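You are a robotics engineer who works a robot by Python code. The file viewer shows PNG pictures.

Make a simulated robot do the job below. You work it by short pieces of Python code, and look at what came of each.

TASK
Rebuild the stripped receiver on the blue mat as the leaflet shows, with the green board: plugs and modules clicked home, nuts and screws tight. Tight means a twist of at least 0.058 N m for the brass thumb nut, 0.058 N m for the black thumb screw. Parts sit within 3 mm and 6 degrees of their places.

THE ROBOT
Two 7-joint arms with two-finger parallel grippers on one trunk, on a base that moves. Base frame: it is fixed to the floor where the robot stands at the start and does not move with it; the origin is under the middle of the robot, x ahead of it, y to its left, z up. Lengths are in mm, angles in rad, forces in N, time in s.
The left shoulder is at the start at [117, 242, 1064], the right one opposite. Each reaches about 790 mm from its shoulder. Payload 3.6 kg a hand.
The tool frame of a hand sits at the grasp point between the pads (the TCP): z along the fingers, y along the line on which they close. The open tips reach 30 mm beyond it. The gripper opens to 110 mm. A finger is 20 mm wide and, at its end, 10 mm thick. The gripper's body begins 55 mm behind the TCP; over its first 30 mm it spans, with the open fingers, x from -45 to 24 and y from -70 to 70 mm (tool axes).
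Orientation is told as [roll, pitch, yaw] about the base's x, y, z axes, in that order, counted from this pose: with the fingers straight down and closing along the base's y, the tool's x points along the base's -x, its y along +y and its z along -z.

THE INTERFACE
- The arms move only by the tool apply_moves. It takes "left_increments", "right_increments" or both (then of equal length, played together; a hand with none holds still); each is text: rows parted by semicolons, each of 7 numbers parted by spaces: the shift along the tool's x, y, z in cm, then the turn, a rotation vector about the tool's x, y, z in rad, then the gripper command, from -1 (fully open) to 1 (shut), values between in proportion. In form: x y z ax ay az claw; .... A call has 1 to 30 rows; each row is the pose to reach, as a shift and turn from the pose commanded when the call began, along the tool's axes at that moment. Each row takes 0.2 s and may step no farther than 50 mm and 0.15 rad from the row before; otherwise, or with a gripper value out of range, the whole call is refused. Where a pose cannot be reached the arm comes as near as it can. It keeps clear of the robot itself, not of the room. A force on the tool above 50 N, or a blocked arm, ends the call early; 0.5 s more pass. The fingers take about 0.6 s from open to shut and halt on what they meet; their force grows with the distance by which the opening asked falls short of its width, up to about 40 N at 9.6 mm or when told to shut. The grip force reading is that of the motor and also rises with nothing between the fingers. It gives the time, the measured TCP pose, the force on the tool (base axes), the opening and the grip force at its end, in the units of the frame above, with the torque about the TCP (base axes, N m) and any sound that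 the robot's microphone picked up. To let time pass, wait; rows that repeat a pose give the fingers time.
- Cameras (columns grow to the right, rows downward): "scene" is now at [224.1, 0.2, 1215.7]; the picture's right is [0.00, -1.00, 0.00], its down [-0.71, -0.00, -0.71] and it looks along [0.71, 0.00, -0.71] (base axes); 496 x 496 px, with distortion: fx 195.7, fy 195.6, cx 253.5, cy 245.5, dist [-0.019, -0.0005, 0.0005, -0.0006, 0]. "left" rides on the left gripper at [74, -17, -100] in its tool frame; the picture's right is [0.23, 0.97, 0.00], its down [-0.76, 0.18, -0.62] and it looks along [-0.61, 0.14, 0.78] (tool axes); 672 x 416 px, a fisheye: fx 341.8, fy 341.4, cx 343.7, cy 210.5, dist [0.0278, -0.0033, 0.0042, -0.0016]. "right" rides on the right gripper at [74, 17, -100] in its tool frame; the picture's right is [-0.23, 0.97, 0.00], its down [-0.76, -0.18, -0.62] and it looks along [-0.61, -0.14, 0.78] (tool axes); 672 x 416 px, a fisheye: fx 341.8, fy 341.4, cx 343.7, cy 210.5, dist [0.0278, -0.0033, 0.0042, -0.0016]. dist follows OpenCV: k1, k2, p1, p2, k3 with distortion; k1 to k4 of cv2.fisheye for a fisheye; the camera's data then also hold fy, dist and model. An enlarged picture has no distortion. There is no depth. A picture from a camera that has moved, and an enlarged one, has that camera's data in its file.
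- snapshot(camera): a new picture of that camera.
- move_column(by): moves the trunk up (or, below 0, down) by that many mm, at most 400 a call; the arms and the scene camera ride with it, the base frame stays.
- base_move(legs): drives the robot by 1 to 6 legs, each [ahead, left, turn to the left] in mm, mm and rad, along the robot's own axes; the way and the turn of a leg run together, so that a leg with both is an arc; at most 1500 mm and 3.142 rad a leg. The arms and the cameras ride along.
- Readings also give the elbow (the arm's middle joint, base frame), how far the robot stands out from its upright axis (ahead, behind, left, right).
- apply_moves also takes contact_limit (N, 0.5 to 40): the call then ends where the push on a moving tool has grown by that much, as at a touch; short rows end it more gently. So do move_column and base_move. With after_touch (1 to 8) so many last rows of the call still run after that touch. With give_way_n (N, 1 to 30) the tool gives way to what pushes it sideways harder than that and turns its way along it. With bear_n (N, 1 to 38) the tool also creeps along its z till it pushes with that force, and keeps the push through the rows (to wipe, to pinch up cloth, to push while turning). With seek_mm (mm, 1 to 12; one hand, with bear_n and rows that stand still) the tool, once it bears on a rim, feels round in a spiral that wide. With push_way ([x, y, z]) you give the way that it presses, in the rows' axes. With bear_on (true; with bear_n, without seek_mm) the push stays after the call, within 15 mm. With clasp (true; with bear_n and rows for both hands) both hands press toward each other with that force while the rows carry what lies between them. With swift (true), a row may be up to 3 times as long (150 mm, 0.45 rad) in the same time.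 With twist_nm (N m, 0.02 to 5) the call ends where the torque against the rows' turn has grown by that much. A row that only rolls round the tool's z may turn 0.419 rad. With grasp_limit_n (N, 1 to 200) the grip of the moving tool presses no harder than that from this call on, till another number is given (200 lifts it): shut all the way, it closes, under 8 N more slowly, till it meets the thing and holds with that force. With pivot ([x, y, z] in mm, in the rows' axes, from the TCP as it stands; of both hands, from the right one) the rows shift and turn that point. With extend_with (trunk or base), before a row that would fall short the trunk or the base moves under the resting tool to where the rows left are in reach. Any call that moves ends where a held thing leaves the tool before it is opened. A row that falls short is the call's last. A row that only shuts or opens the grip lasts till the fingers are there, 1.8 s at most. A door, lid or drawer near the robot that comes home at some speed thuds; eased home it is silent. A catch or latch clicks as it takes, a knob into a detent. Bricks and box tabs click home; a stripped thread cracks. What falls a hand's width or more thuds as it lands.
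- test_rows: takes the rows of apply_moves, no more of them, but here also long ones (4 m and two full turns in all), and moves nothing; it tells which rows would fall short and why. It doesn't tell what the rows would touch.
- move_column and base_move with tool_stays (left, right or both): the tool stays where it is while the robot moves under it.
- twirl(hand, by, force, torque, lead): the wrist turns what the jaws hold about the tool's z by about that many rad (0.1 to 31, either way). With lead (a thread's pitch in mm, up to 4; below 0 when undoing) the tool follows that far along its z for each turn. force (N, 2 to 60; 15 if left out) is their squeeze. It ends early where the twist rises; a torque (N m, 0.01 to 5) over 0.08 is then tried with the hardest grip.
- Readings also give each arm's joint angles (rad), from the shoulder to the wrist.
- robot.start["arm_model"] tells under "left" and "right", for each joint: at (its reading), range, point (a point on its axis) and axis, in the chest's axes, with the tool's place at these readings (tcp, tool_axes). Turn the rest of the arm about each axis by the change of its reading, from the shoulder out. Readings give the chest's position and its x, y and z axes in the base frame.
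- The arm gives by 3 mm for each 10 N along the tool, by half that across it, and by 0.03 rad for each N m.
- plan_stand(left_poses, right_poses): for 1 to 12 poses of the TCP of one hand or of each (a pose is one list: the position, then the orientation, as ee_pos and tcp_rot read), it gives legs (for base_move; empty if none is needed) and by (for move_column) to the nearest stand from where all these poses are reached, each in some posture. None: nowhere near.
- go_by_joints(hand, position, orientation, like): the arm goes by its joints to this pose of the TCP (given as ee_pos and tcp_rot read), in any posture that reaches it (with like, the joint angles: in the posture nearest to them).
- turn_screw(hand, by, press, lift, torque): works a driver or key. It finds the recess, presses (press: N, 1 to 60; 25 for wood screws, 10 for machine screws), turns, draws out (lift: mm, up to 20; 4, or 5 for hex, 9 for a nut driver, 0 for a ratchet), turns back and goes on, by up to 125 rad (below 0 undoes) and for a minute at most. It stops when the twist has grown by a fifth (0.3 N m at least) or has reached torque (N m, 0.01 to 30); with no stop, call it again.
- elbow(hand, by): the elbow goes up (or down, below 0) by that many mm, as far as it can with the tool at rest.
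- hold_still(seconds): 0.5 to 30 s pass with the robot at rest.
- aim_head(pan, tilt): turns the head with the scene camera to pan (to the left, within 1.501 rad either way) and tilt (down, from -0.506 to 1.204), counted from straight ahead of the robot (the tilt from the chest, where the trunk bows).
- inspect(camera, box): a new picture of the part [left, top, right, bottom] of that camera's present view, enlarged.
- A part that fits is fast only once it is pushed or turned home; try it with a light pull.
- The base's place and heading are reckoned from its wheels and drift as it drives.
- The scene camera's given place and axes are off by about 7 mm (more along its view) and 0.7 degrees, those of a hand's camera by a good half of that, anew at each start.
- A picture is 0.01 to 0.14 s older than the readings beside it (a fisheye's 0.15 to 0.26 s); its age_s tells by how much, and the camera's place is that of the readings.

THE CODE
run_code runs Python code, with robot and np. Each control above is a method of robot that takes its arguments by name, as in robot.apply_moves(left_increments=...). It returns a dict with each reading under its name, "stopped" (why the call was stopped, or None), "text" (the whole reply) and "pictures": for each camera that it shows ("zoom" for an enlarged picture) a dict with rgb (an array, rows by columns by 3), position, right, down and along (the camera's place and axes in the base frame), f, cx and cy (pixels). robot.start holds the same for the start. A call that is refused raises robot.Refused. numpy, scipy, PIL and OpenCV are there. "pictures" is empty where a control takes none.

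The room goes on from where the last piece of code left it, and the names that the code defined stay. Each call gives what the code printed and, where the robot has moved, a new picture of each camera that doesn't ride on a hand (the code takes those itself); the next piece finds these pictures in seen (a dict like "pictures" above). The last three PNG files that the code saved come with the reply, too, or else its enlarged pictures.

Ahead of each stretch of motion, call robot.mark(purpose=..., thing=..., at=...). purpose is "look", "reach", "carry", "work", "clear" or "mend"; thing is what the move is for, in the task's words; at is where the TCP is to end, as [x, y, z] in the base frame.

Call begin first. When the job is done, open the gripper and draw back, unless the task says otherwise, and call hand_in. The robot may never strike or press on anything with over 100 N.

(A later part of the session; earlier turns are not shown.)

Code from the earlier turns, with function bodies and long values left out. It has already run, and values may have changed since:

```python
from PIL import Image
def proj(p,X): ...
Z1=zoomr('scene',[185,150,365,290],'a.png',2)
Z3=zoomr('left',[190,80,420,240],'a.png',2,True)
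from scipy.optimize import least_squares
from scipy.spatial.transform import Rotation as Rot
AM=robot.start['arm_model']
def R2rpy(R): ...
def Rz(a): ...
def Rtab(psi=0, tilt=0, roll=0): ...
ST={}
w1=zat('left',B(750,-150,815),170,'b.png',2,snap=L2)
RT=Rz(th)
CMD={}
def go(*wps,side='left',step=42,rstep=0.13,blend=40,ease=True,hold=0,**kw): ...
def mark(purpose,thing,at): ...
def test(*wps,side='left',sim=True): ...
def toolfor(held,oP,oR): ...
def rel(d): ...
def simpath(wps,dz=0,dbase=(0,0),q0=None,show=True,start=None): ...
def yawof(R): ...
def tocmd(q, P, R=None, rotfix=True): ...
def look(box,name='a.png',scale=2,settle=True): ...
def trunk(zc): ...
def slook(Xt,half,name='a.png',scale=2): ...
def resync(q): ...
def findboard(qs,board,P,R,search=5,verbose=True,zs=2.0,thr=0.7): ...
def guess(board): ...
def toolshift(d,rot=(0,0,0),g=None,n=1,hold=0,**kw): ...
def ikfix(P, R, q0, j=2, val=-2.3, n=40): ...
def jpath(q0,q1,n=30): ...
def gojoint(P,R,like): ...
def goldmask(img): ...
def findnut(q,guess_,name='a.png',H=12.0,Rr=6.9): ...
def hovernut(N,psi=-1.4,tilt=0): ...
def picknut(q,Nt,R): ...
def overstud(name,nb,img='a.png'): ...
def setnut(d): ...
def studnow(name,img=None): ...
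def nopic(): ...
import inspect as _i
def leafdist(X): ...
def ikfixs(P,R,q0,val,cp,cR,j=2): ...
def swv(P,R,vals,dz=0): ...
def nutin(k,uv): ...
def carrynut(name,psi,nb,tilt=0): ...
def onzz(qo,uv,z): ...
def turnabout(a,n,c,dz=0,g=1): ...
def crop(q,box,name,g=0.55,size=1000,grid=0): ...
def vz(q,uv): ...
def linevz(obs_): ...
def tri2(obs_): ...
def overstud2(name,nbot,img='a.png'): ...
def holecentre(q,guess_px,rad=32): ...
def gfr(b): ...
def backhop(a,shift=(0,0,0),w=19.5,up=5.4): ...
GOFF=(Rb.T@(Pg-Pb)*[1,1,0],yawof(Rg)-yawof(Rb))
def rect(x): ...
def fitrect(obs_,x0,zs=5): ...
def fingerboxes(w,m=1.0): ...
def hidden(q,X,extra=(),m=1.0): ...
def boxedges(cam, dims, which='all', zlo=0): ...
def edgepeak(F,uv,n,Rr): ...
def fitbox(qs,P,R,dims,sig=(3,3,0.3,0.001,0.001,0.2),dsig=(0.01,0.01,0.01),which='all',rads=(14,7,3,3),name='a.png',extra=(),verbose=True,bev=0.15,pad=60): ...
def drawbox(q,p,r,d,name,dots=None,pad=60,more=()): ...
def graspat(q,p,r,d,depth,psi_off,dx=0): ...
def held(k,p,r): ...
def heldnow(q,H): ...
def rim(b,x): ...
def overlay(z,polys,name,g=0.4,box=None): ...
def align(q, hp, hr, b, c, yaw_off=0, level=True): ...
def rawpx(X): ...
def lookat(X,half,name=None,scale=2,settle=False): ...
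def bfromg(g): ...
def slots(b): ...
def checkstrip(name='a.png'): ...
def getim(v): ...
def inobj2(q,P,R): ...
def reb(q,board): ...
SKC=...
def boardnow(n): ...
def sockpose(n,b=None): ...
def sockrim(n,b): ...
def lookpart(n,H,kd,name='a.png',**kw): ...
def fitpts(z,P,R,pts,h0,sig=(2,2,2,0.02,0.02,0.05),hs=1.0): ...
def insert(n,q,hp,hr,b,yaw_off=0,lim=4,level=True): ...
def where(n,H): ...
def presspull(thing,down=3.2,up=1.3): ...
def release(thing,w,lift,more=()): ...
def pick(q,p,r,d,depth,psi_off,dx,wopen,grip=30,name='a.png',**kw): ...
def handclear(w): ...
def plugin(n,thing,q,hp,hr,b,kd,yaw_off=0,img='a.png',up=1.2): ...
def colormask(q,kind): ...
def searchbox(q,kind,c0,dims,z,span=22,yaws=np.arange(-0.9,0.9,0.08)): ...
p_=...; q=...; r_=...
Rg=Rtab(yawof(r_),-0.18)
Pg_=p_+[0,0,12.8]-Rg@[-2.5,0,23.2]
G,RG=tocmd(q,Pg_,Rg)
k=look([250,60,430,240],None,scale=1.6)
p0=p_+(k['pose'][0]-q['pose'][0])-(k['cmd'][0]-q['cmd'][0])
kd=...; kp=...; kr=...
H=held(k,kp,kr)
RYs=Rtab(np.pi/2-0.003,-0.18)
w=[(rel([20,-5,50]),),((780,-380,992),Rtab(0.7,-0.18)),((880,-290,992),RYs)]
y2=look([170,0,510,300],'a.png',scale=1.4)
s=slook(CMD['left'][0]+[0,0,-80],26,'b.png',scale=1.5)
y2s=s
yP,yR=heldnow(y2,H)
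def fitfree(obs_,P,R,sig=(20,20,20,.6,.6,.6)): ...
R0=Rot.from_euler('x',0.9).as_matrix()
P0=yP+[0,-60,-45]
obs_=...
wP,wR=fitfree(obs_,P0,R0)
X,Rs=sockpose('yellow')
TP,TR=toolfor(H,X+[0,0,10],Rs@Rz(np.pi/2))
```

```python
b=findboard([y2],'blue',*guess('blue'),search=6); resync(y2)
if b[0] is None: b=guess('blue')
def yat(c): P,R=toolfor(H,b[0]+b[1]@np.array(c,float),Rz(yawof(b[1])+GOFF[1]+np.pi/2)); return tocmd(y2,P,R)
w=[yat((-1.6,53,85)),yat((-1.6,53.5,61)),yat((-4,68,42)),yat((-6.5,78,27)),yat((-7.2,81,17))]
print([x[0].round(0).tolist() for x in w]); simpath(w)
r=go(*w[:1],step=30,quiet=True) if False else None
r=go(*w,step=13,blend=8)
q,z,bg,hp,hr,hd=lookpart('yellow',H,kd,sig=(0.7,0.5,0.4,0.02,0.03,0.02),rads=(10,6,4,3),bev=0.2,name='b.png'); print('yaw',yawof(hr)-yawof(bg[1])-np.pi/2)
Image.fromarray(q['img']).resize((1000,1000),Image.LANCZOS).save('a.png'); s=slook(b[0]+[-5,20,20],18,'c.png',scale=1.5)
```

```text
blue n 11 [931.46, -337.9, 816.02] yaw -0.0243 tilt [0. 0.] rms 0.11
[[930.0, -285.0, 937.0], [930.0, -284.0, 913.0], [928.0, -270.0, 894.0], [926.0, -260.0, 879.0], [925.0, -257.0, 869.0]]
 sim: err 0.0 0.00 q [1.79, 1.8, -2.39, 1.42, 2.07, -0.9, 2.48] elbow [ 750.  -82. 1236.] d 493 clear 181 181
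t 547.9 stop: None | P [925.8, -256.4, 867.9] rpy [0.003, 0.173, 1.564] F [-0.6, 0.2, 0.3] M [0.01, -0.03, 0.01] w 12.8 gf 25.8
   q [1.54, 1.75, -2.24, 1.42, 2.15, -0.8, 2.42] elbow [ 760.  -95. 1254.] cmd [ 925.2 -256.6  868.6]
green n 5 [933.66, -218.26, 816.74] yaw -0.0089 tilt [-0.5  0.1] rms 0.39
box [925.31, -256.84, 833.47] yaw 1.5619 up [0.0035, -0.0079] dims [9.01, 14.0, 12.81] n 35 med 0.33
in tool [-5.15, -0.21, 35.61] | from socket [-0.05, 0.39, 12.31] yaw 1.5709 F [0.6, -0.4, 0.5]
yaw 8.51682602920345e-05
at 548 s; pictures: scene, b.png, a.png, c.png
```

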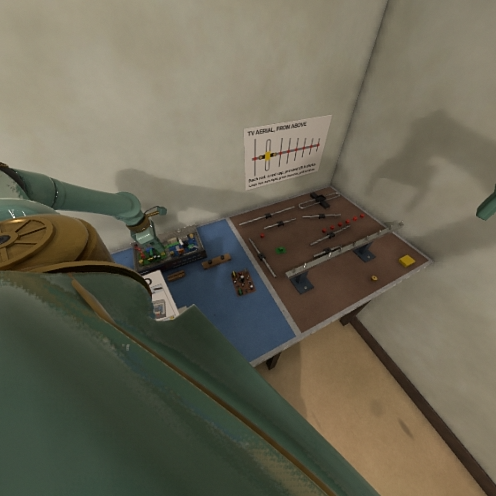

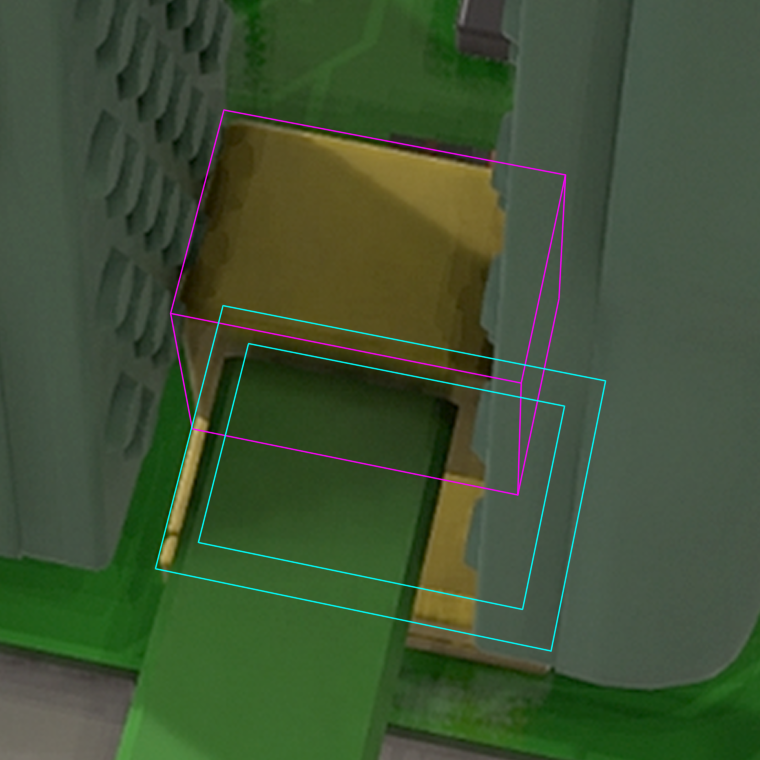

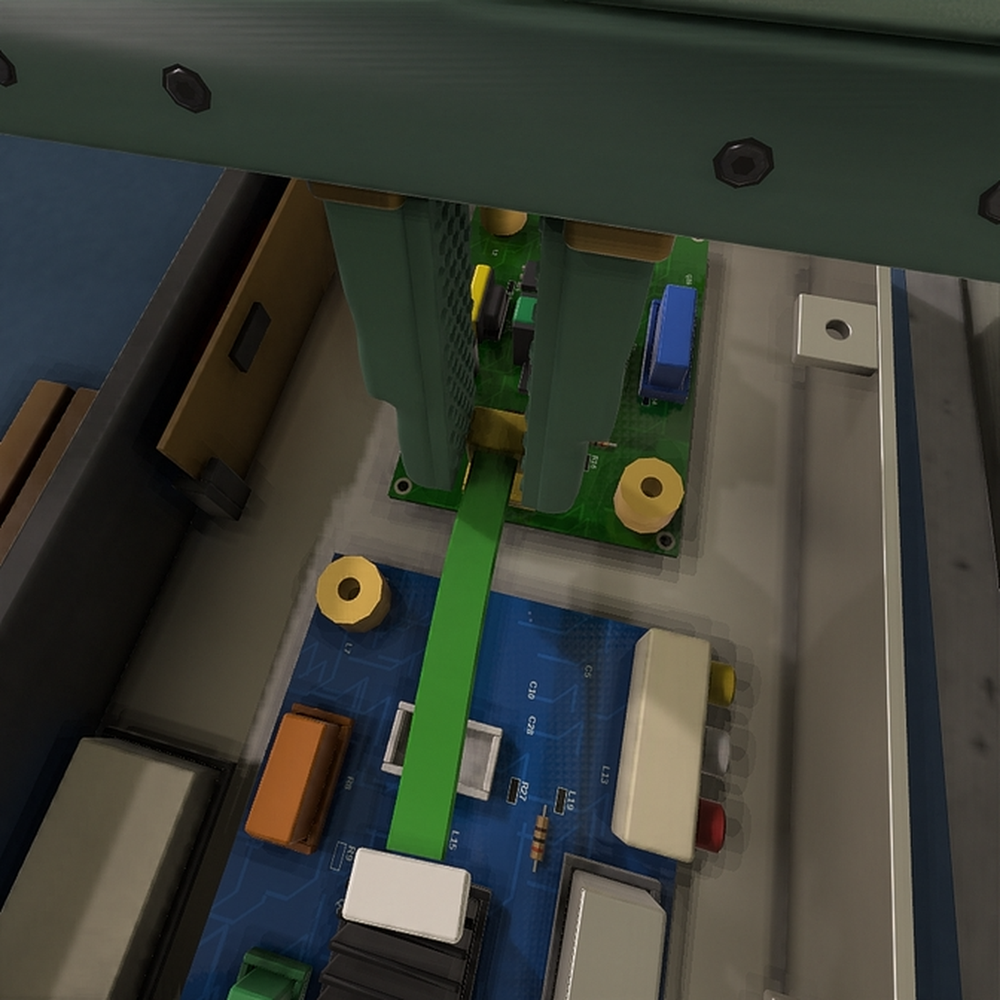

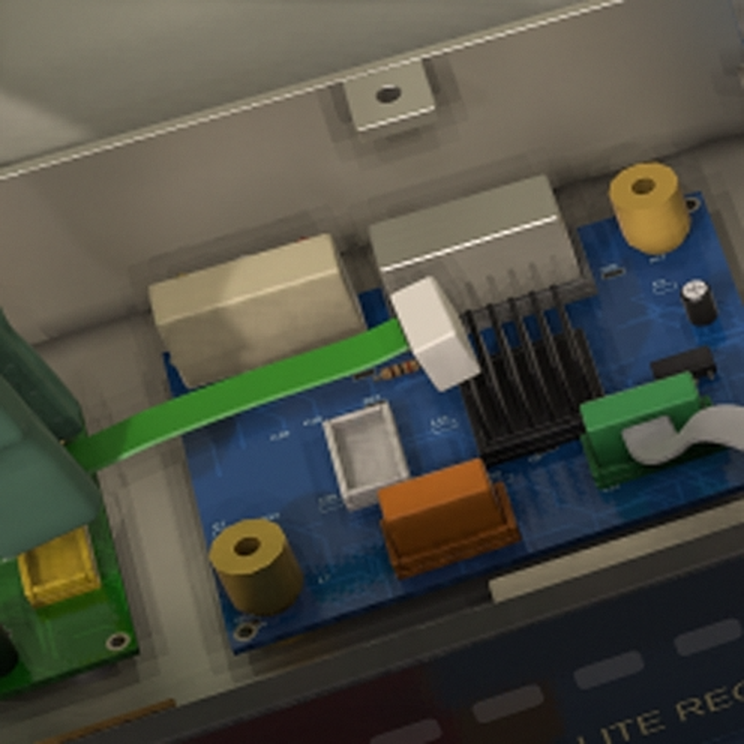

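```python
bb=findboard([q],'blue',*guess('blue')); g2=(bb[0]+bb[1]@GOFF[0],bb[1]@Rz(GOFF[1])); print('socket by green',sockpose('yellow',bg)[0],'by blue',sockpose('yellow',g2)[0])
bg=((bg[0]+bg[1]@np.r_[SKC['yellow'],0]+g2[0]+g2[1]@np.r_[SKC['yellow'],0])/2-g2[1]@np.r_[SKC['yellow'],0],g2[1])
snap,H,q,z,b,hp,hr=plugin('yellow','yellow plug',q,hp,hr,bg,kd,yaw_off=np.pi/2,img=None)
Image.fromarray(q['img']).resize((1000,1000),Image.LANCZOS).save('a.png'); s=slook(bb[0]+[-5,20,20],18,'c.png',scale=1.5); y3=q; y3s=s
```

```text
blue n 7 [930.59, -339.0, 816.4] yaw -0.0246 tilt [0. 0.] rms 0.04
socket by green [ 925.36 -257.24  821.16] by blue [ 925.39 -257.28  820.8 ]
shift [ -0.07  -0.14 -12.5 ]
  SOUND 550.3 heard: snap
t 550.3 stop: stopped in row 7 (left hand): the force on the tool changed by as much as was asked; the commanded pose now lies on the row's line, as far along as the tool got | P [925.1, -256.6, 856.7] rpy [0.001, 0.184, 1.57] F [-1.0, 1.0, -1.6] M [0.01, 0.04, 0.0] w 12.8 gf 25.9
   q [1.46, 1.7, -2.26, 1.39, 2.24, -0.7, 2.33] elbow [ 765. -108. 1255.] cmd [ 925.1 -256.6  856.7]
   > heard: snap
   > stopped in row 7 (left hand): the force on the tool changed by as much as was asked; the commanded pose now lies on the row's line, as far along as the tool got
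from socket [0.14, -0.37, -1.42] yaw 1.5785 F [-2.1, 0.1, -1.9] board [ 933.1 -217.4  816.2]
t 552.5 stop: None | P [925.2, -256.6, 856.7] rpy [0.001, 0.184, 1.57] F [-1.1, 1.3, -2.0] M [-0.01, 0.04, 0.02] w 12.8 gf 25.8
   q [1.46, 1.7, -2.26, 1.39, 2.24, -0.7, 2.33] elbow [ 764. -108. 1254.] cmd [ 925.  -256.   856.6]
from socket [0.14, -0.38, -1.41] yaw 1.5782 F [-0.8, 0.7, -1.5] board [ 933.2 -217.4  816.2]
at 553 s; pictures: scene, a.png, c.png
```

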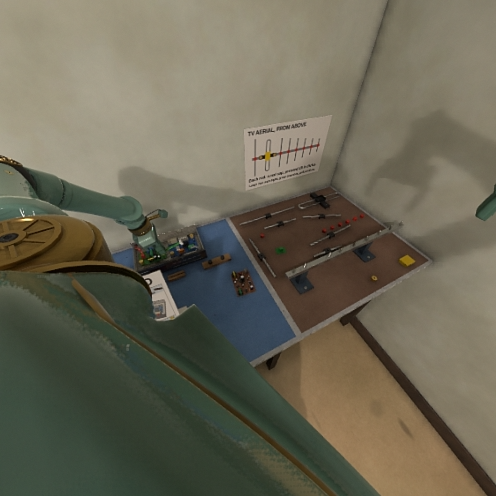

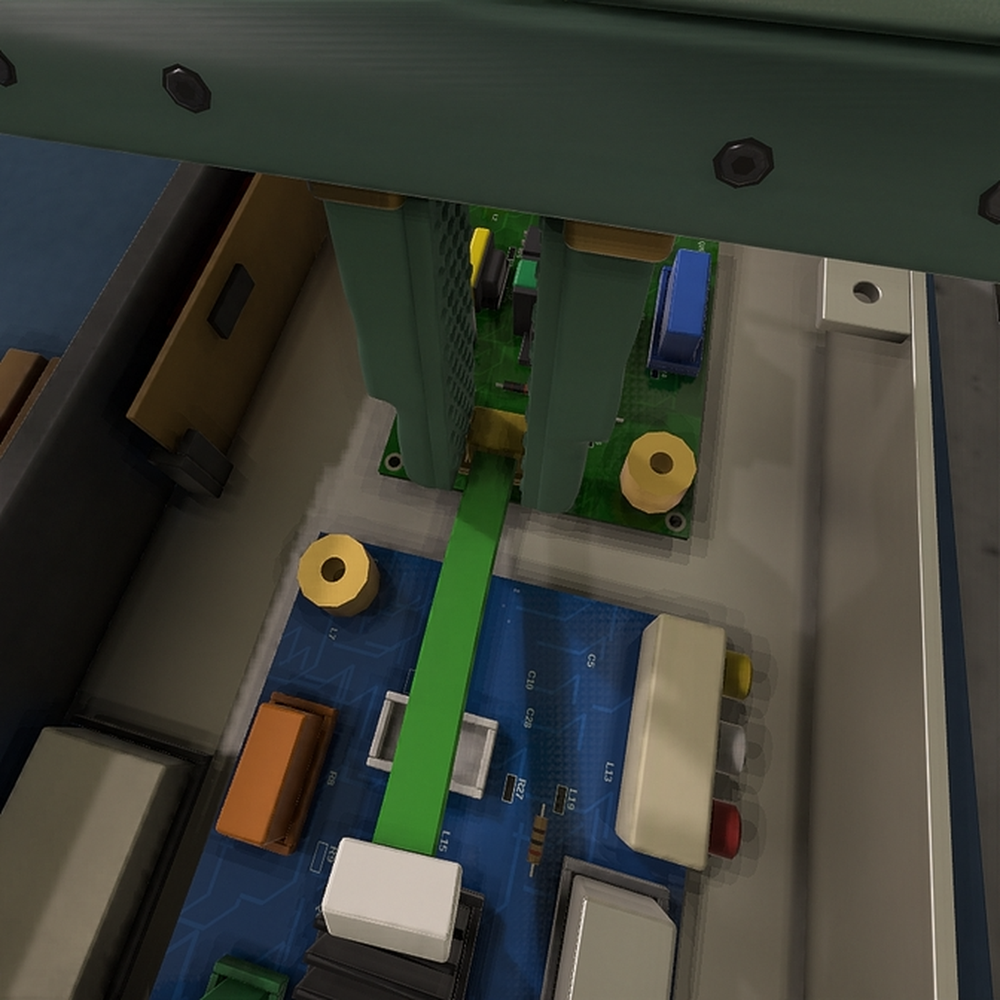

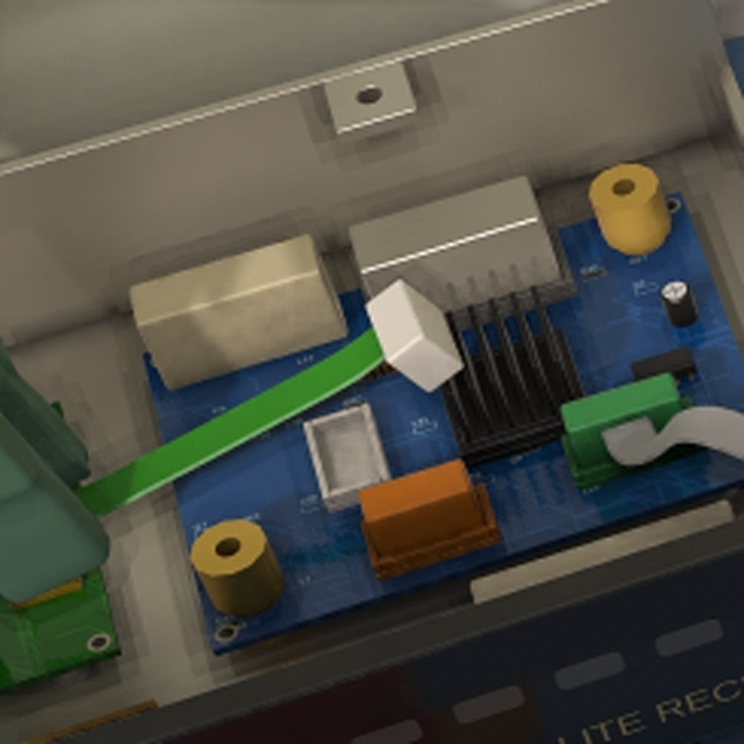

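```python
bb=findboard([y3],'blue',*guess('blue')); f=y3['img'].shape[0]/1000
obs_=[(y3,m,np.array(uv)*f) for m,uv in (((-9,4.5,12.8),(341,837)),((9,4.5,12.8),(462,861)),((-9,-4.5,12.8),(321,900)),((9,-4.5,12.8),(453,927)),((9,-4.5,0),(447,962)),((-9,-4.5,0),(325,934)))]
wP,wR=fitfree(obs_,bb[0]+bb[1]@[-5,3,19],bb[1]@Rot.from_euler('x',-0.3).as_matrix())
zw=lookat(wP+[0,0,6],45,None,scale=1.5)
wP,wR,_=fitbox([zw,y3],wP,wR,(18,9,12.8),sig=(1,1,2,0.1,0.05,0.05),dsig=(0.03,0.03,0.1),rads=(10,6,3,3),bev=0.2)
print('in blue',bb[1].T@(wP-bb[0]),Rot.from_matrix(bb[1].T@wR).as_rotvec(),'low back edge',bb[1].T@(wP+wR@[0,-4.5,0]-bb[0]))
```

```text
blue n 7 [930.16, -338.12, 815.7] yaw -0.0240 tilt [-0. -0.] rms 0.03
res [ 3.  -6.4 -0.8 -6.   3.   4.4 -3.8  4.4 -3.2 -0.1  2.   3.2]
box [927.12, -338.37, 837.09] yaw 0.0406 up [-0.0119, 0.4086] dims [18.01, 9.0, 12.82] n 139 med 0.41
in blue [-3.03 -0.33 21.39] [-0.42 -0.01  0.06] low back edge [-2.75 -4.42 23.23]
at 553 s; pictures: a.png
```

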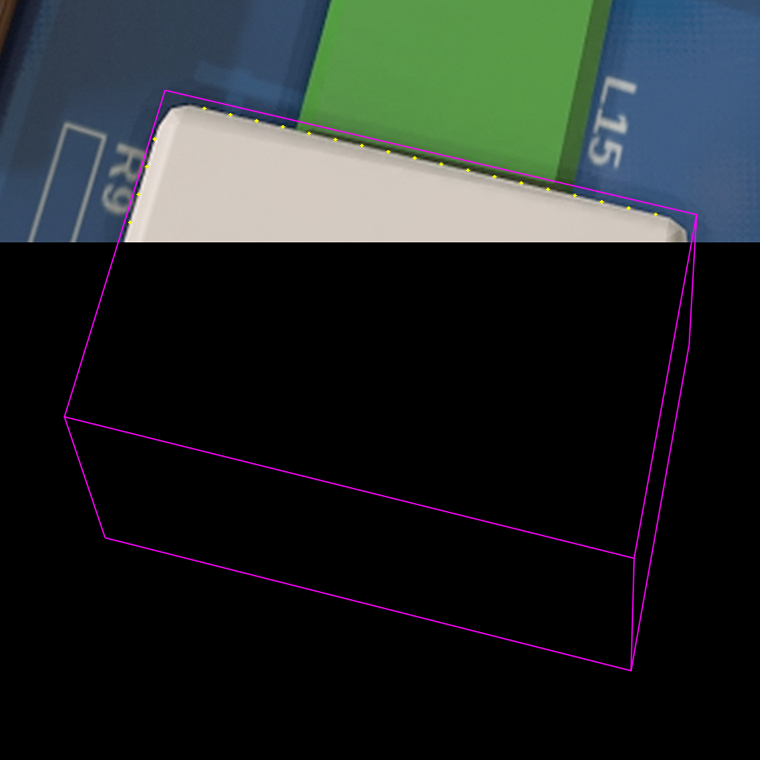

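```python
Hw=(np.array([3.0,0,35.8]),Rtab(np.pi/2).T)   # plug in the tool frame
GWp,RW_=tocmd(y3,*toolfor(Hw,wP,wR)); print(GWp,R2rpy(RW_))
mark('clear','yellow plug',rel([0,0,25])); go((None,None,18.5),ease=False,hold=1,quiet=True)
mark('reach','white plug',GWp)
w=[(rel([0,3,26]),None,19),(GWp-RW_@[0,0,22],RW_,26),(GWp-RW_@[0,0,15],)]
test(*w,(GWp,)); r=go(*w,step=22,blend=10)
q=look([150,0,530,330],None,scale=2); resync(q); z=look([260,70,420,230],None,scale=1.5,settle=False); b=findboard([q,z],'blue',*guess('blue'))
p0=b[0]+b[1]@(bb[1].T@(wP-bb[0]))
p_,r_,d_=fitbox([z],p0,wR,(18,9,12.8),sig=(1.5,1.5,1,0.06,0.03,0.04),dsig=(0.03,0.03,0.1),rads=(20,10,5,3),bev=0.2,pad=200); print('in blue',b[1].T@(p_-b[0]),Rot.from_matrix(b[1].T@r_).as_rotvec(),'in tool',held(q,p_,r_)[0])
```

```text
[ 926.7  -321.6   869.94] [0.01 0.42 1.61]
test: every row is in reach
 sim: err 0.0 q [1.61, 1.68, -2.36, 1.39, 2.5, -0.58, 2.11] elbow [ 767. -114. 1249.] d 498 leaflet clearance 191
t 555.7 stop: None | P [926.2, -316.3, 883.0] rpy [0.005, 0.423, 1.611] F [-0.6, 0.1, -0.6] M [-0.03, -0.04, 0.01] w 25.6 gf 0.1
   q [1.54, 1.73, -2.24, 1.43, 2.44, -0.63, 2.17] elbow [ 762. -100. 1254.] cmd [ 926.5 -315.5  883.6]
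blue n 6 [931.63, -339.63, 815.9] yaw -0.0238 tilt [-0. -0.] rms 0.32
box [928.63, -339.95, 837.97] yaw 0.0355 up [0.0015, 0.3924] dims [18.01, 9.0, 12.8] n 114 med 0.32
in blue [-2.99 -0.39 22.07] [-0.4   0.    0.06] in tool [ 2.96  0.14 51.52]
at 556 s; pictures: scene, a.png
```

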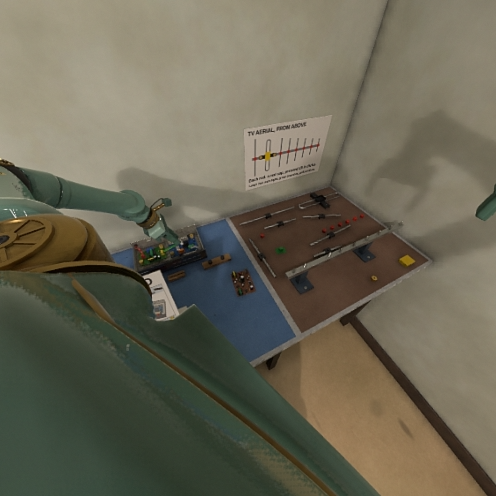

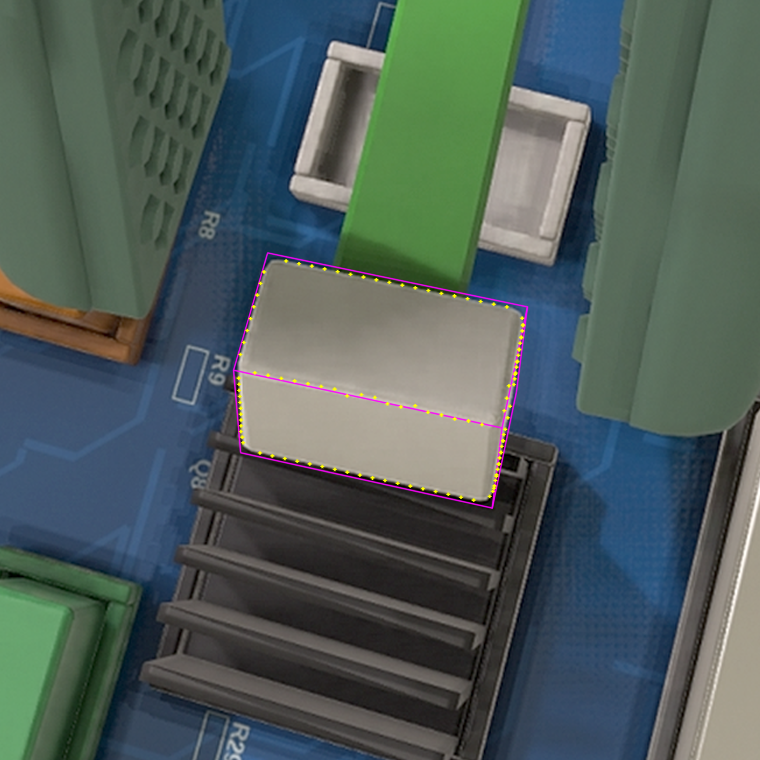

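```python
r=toolshift((-0.3,0.1,16.0),g=24,n=2,quiet=True)
go((None,None,0),grasp_limit_n=30,ease=False,hold=1)
k=look([250,60,430,240],None,scale=1.6); resync(k); kq=look([150,0,530,330],None,scale=2,settle=False); b=findboard([kq],'blue',*guess('blue'))
H0=(np.array([3.2,0,35.6]),held(q,p_,r_)[1])
kp,kr,kd=fitbox([k],*heldnow(k,H0),(18,9,12.8),name='b.png',sig=(1.5,0.4,0.8,0.08,0.02,0.05),dsig=(0.03,0.03,0.2),rads=(16,8,4,3),bev=0.22); H=held(k,kp,kr); print('in tool',H[0].round(2).tolist(),Rot.from_matrix(Rtab(np.pi/2)@H[1]).as_rotvec())
def wat(c,t): return tocmd(k,*toolfor(H,b[0]+b[1]@np.array(c,float),Rz(yawof(b[1]))@Rot.from_euler('x',t).as_matrix()))
w=[wat((-3.5,4,27),-0.1),wat((-4.5,11,26),0.15),wat((-5.5,22,17),0)]
simpath(w)
if 15.5<ST['left_gripper_width']<18.5:
    mark('carry','white plug',w[-1][0]-[0,0,15]); r=go(*w,step=10,blend=5)
    q,z,b,hp,hr,hd=lookpart('white',H,kd,sig=(0.7,0.4,0.4,0.04,0.02,0.02),rads=(10,6,4,3),bev=0.22,name='b.png')
    s=slook(b[0]+[-5,45,20],18,'c.png',scale=1.5)
```

```text
t 558.2 stop: None | P [925.4, -322.5, 869.1] rpy [0.008, 0.424, 1.613] F [0.3, -0.1, -0.5] M [-0.01, 0.0, -0.03] w 16.9 gf 27.4
   q [1.55, 1.66, -2.32, 1.39, 2.54, -0.57, 2.08] elbow [ 769. -119. 1252.] cmd [ 927.3 -322.5  868.6]
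blue n 4 [929.45, -339.15, 816.38] yaw -0.0254 tilt [ 0.1 -0.1] rms 0.17
box [926.48, -339.45, 837.95] yaw 0.0254 up [0.0089, 0.394] dims [18.0, 9.0, 12.8] n 69 med 0.18
in tool [2.91, -0.03, 35.3] [ 0.02  0.02 -0.  ]
 sim: err 0.0 0.00 q [1.78, 1.58, -2.45, 1.42, 1.95, -0.94, 2.8] elbow [ 779. -145. 1249.] d 493 clear 192 192
t 560.7 stop: None | P [924.2, -313.6, 868.7] rpy [-0.021, 0.015, 1.55] F [-0.7, -0.1, 0.6] M [-0.02, 0.02, 0.01] w 16.9 gf 27.0
   q [1.44, 1.58, -2.1, 1.42, 1.94, -0.94, 2.81] elbow [ 779. -145. 1251.] cmd [ 923.6 -313.5  868.7]
blue n 13 [929.6, -339.22, 817.2] yaw -0.0232 tilt [0.  0.4] rms 0.44
box [924.62, -316.54, 835.0] yaw -0.0200 up [0.0002, -0.0024] dims [18.0, 9.0, 12.81] n 69 med 0.11
in tool [2.93, 0.05, 35.29] | from socket [0.41, 0.52, 13.4] yaw 0.0032 F [0.1, -0.6, 0.9]
at 561 s; pictures: scene, b.png, c.png
```

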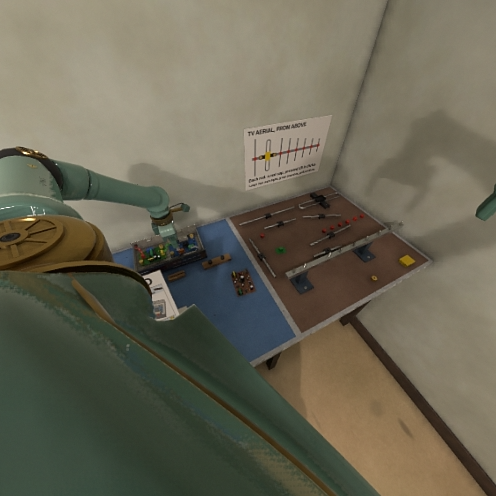

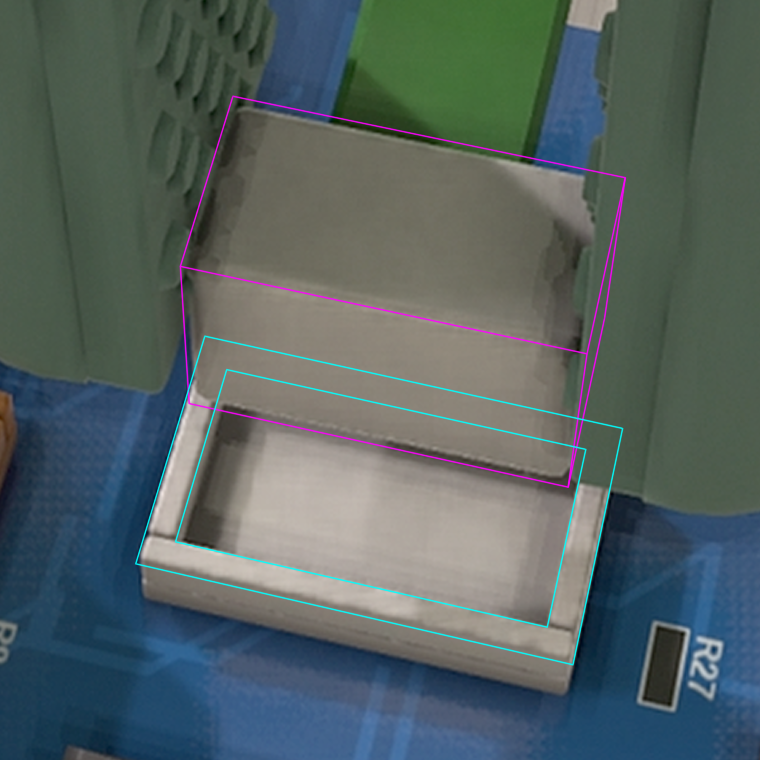

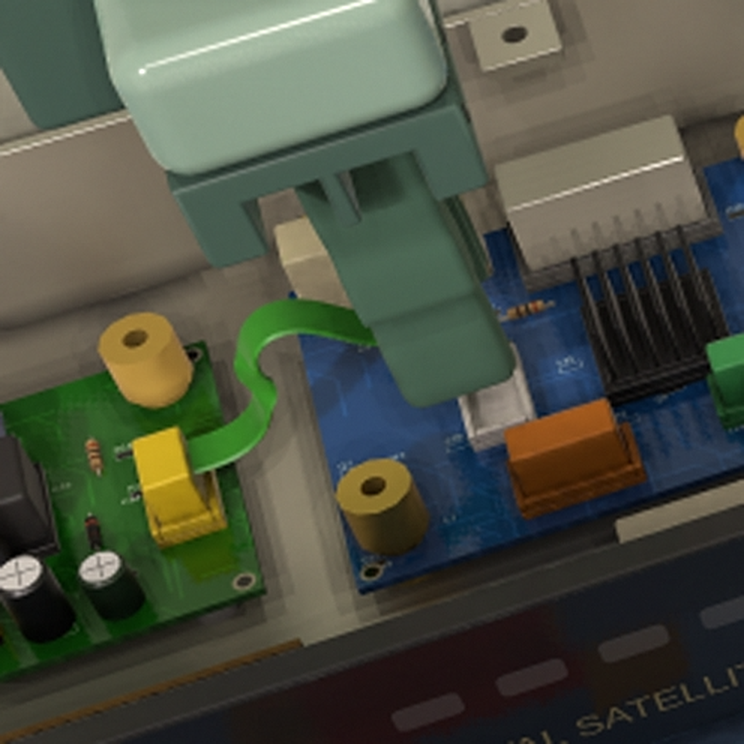

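```python
H=(held(q,hp,hr)[0],Rtab(np.pi/2).T@Rot.from_euler('x',0.015).as_matrix())
hp,hr,hd=fitbox([z],*heldnow(q,H),kd,name=None,sig=(0.5,0.5,0.4,0.02,0.002,0.004),dsig=(0.03,0.03,0.2),rads=(6,4,3),bev=0.22); hp=hp+0.003*(hp-z['position'])
snap,H,q,z,b,hp,hr=plugin('white','white plug',q,hp,hr,b,kd)
s=slook(b[0]+[-5,45,20],18,'c.png',scale=1.5)
```

```text
box [924.62, -316.55, 835.01] yaw -0.0200 up [-0.0193, -0.0019] dims [18.0, 9.0, 12.81] n 53 med 0.19
shift [  0.31  -0.66 -13.  ]
  SOUND 563.2 heard: snap
t 563.2 stop: stopped in row 8 (left hand): the force on the tool changed by as much as was asked; the commanded pose now lies on the row's line, as far along as the tool got | P [924.1, -314.8, 854.2] rpy [-0.001, 0.015, 1.55] F [-1.4, 1.1, -1.4] M [0.0, -0.05, 0.04] w 16.9 gf 27.0
   q [1.4, 1.53, -2.12, 1.36, 2.01, -0.9, 2.74] elbow [ 781. -156. 1246.] cmd [ 924.1 -314.8  854.2]
   > heard: snap
   > stopped in row 8 (left hand): the force on the tool changed by as much as was asked; the commanded pose now lies on the row's line, as far along as the tool got
from socket [-0.02, -0.17, -1.94] yaw 0.0028 F [-2.1, 0.5, -1.9] board [ 930.3 -339.2  817.6]
t 565.4 stop: None | P [924.1, -314.8, 854.2] rpy [-0.001, 0.015, 1.55] F [-2.9, 1.3, -4.2] M [-0.0, -0.04, 0.03] w 16.9 gf 27.5
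   q [1.4, 1.53, -2.12, 1.36, 2.01, -0.9, 2.74] elbow [ 781. -156. 1246.] cmd [ 924.5 -314.4  855.6]
from socket [-0.03, -0.17, -1.93] yaw 0.0025 F [-2.3, 0.1, -5.1] board [ 930.5 -339.1  817.6]
at 566 s; pictures: scene, a.png, c.png
```

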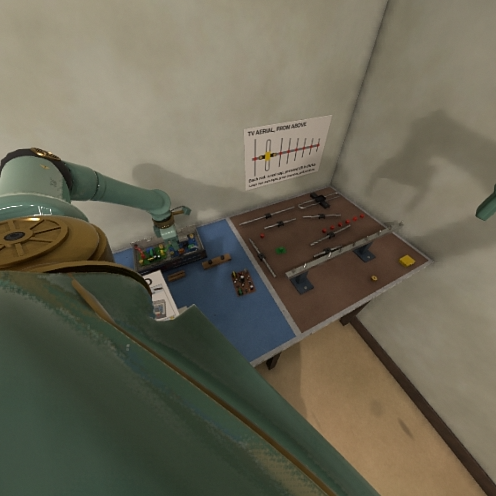

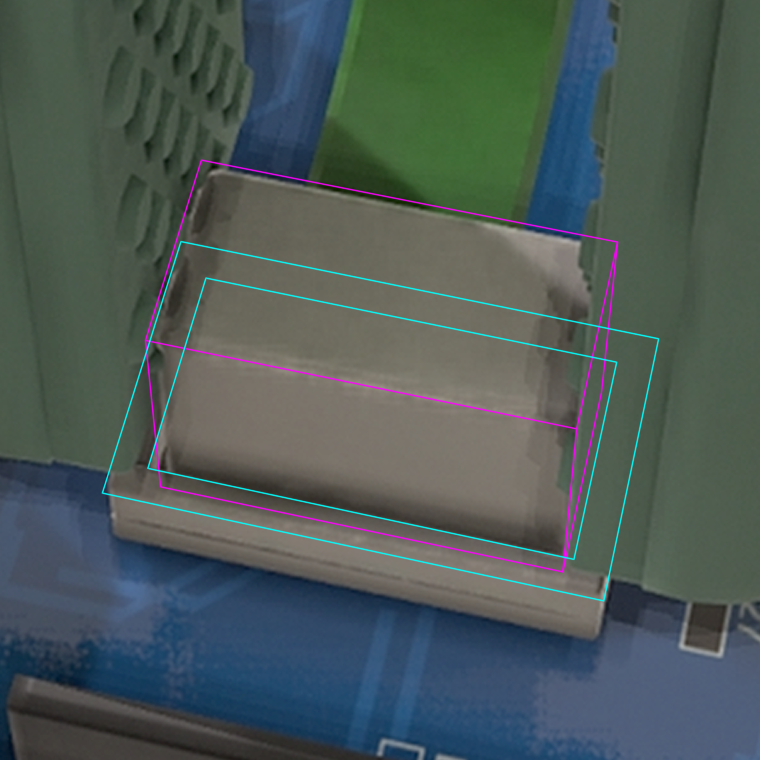

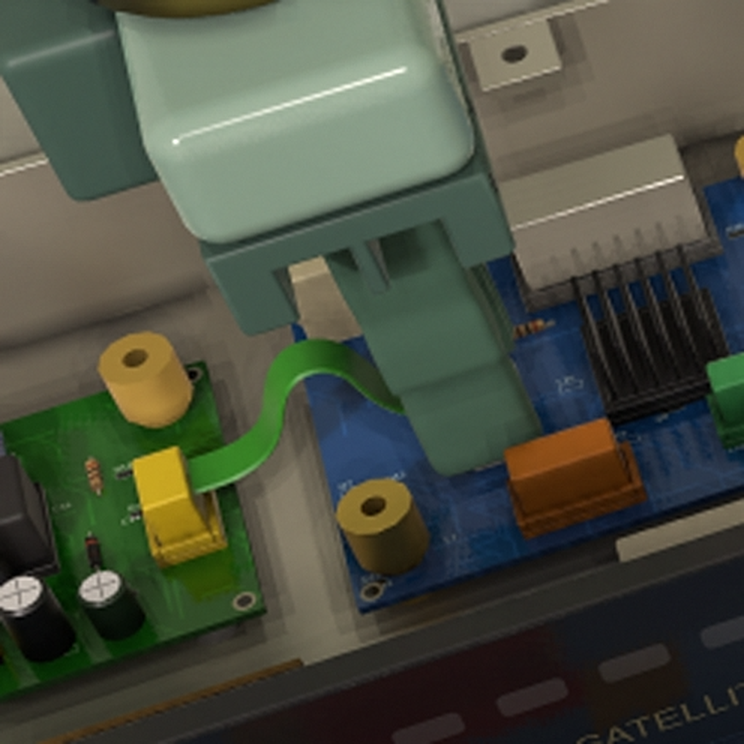

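```python
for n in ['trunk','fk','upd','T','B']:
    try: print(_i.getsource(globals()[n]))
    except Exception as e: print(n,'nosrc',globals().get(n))
print({k_:v for k_,v in ST.items() if not k_.startswith('left_')})
for zc in (900,1000,1100,1200,1268,1350,1450,1550,1640): print(zc,np.round(trunk(zc),3))
for s in('left','right'): print(s,{k_:np.round(v,3).tolist() for k_,v in AM[s].items()})
cv=np.array([828,102,842.])
for k_,v in list(globals().items()):
    if isinstance(v,dict) and 'img' in v and 'position' in v and 'raw' in v:
        try:
            uv=proj(v,cv)
            if (0<uv[0]<v['img'].shape[1]) and (0<uv[1]<v['img'].shape[0]) and (cv-v['position'])@v['along']>0: print(k_,uv.round(0),v['position'].round(0))
        except Exception: pass
```

```text
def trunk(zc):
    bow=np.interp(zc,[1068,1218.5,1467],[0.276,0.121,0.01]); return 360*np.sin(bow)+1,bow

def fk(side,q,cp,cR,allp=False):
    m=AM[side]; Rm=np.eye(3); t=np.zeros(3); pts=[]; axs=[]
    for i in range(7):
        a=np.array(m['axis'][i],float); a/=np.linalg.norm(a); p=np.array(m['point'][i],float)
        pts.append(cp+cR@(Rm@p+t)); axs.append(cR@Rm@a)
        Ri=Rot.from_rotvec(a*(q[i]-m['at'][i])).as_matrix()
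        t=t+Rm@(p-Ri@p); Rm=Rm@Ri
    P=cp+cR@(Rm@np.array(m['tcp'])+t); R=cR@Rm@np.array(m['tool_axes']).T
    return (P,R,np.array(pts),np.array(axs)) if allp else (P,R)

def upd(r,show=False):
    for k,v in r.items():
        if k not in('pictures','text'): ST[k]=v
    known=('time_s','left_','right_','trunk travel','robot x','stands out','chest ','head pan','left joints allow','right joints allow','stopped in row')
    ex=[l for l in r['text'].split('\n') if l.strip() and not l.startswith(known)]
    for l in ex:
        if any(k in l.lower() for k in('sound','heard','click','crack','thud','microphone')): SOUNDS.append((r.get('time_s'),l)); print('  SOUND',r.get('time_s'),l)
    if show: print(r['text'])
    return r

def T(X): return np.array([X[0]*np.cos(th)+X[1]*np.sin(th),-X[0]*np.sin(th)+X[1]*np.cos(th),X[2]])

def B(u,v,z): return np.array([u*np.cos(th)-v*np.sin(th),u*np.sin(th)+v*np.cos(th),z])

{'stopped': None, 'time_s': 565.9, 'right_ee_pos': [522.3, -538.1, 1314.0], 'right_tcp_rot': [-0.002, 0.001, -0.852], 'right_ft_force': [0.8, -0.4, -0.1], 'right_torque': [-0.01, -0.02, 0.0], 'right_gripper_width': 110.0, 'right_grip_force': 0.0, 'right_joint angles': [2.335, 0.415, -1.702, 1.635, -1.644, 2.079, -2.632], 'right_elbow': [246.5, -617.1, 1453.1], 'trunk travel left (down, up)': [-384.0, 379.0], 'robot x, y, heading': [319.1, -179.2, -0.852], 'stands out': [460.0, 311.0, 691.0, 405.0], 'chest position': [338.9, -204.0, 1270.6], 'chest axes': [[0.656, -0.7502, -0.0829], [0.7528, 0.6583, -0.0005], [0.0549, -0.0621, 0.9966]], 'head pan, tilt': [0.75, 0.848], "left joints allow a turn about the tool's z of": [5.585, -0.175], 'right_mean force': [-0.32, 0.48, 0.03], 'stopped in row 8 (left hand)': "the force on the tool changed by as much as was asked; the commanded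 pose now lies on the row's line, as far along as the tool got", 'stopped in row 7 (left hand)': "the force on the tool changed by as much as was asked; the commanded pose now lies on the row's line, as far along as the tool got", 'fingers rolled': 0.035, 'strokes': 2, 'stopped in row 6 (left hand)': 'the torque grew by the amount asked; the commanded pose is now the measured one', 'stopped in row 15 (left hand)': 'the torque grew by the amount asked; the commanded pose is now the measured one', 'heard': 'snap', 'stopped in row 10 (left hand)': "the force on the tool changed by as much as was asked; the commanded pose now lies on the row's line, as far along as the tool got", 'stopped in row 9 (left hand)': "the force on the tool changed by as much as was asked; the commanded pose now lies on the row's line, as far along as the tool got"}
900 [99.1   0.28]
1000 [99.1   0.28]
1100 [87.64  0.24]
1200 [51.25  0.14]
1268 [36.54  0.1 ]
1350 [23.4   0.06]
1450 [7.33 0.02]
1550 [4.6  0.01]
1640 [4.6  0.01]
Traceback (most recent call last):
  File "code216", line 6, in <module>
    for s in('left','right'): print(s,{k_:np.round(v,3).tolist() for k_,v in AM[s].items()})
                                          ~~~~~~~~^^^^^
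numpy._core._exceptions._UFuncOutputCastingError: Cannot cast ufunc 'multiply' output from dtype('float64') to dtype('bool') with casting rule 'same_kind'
at 566 s; pictures: none, as the robot has not moved
```

```python
for s_ in('left','right'): print(s_,{k_:(np.round(np.array(v,float),3).tolist()) for k_,v in AM[s_].items() if k_ in('range','point','axis','at','tcp')})
print(robot.start.get('stands out'), robot.start.get('left_joint angles'), robot.start.get('right_joint angles'), robot.start.get('left_ee_pos'))
cv=np.array([828,102,842.])
for k_,v in list(globals().items()):
    if isinstance(v,dict) and 'position' in v and ('img' in v or 'rgb' in v):
        try:
            im=getim(v)
            for fr,X in (('T',cv),('B',RT@cv)):
                if fr=='T' and 'raw' not in v: continue
                if fr=='B' and 'raw' in v: continue
                uv=proj(v,X)
                if (0<uv[0]<im.shape[1]) and (0<uv[1]<im.shape[0]) and (X-v['position'])@np.array(v['along'])>0: print(k_,fr,im.shape[:2],uv.round(0),np.round(v['position']),'px/mm %.1f'%np.linalg.norm(proj(v,X+[0,1,0])-uv))
        except Exception as e: pass
```

```text
left {'at': [2.438, 0.843, -1.673, 1.855, 2.845, -2.234, 1.842], 'range': [[-1.152, 2.967], [-0.401, 2.566], [-2.566, 2.566], [0.035, 2.513], [-2.862, 2.862], [-2.862, 2.862], [-3.002, 3.002]], 'point': [[19.3, 173.6, 0.1], [19.3, 241.6, 0.1], [59.5, 311.5, 47.6], [169.7, 455.3, 173.1], [224.6, 393.0, 222.5], [306.0, 227.7, 288.8], [321.0, 227.7, 235.9]], 'axis': [[0.0, -1.0, -0.0], [-0.763, -0.0, 0.646], [-0.43, -0.747, -0.507], [0.71, 0.068, -0.701], [-0.416, 0.844, -0.338], [-0.939, 0.231, 0.253], [-0.273, 0.0, 0.962]], 'tcp': [357.9, 227.6, 106.0]}
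right {'at': [2.528, 0.48, -1.546, 1.858, -1.616, 2.117, -2.434], 'range': [[-1.152, 2.967], [-0.401, 2.566], [-2.566, 2.566], [0.035, 2.513], [-2.862, 2.862], [-2.862, 2.862], [-3.002, 3.002]], 'point': [[19.3, -173.8, 0.1], [19.3, -241.8, 0.1], [67.0, -285.0, 68.0], [185.5, -360.1, 238.0], [210.1, -275.3, 277.2], [227.9, -83.1, 310.7], [242.9, -83.1, 257.8]], 'axis': [[0.0, -1.0, -0.0], [0.818, 0.0, -0.575], [0.51, -0.462, 0.726], [-0.825, -0.022, 0.565], [0.091, 0.981, 0.171], [-0.406, 0.658, -0.634], [0.272, 0.0, -0.962]], 'tcp': [279.7, -83.1, 127.9]}
[528.0, 270.0, 523.0, 417.0] [2.438, 0.843, -1.674, 1.855, 2.845, -2.234, 1.841] [2.529, 0.48, -1.546, 1.857, -1.616, 2.117, -2.435] [473.1, 227.2, 1071.9]
S0 B (496, 496) [137. 214.] [ 224.    0. 1216.] px/mm 0.3
L0 B (416, 672) [403. 269.] [ 399.  210. 1173.] px/mm 0.6
S1 B (496, 496) [210. 210.] [  88.   15. 1603.] px/mm 0.2
Z1 B (496, 496) [ 70. 221.] [  88.   15. 1603.] px/mm 0.5
L1 B (416, 672) [380. 141.] [ 398.  211. 1573.] px/mm 0.4
Z3 B (672, 672) [554. 301.] [ 398.  211. 1573.] px/mm 1.1
z1 B (496, 496) [140. 442.] [  88.   15. 1603.] px/mm 1.0
Zd B (672, 672) [387. 637.] [ 398.  211. 1573.] px/mm 0.8
w1 B (1344, 1344) [ 356. 1077.] [ 674. -228. 1573.] px/mm 2.1
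S2 B (496, 496) [ 67. 309.] [ 307. -232. 1603.] px/mm 0.3
at 566 s; pictures: none, as the robot has not moved
```

```python
Image.fromarray(getim(w1)).save('a.png'); Image.fromarray(getim(Z3)).rotate(180).resize((1100,1100),Image.LANCZOS).save('b.png')
im=Image.fromarray(getim(Z1)); im.crop((10,280,290,410)).resize((1400,650),Image.LANCZOS).save('c.png')
```

```text
at 566 s; pictures: a.png, b.png, c.png
```

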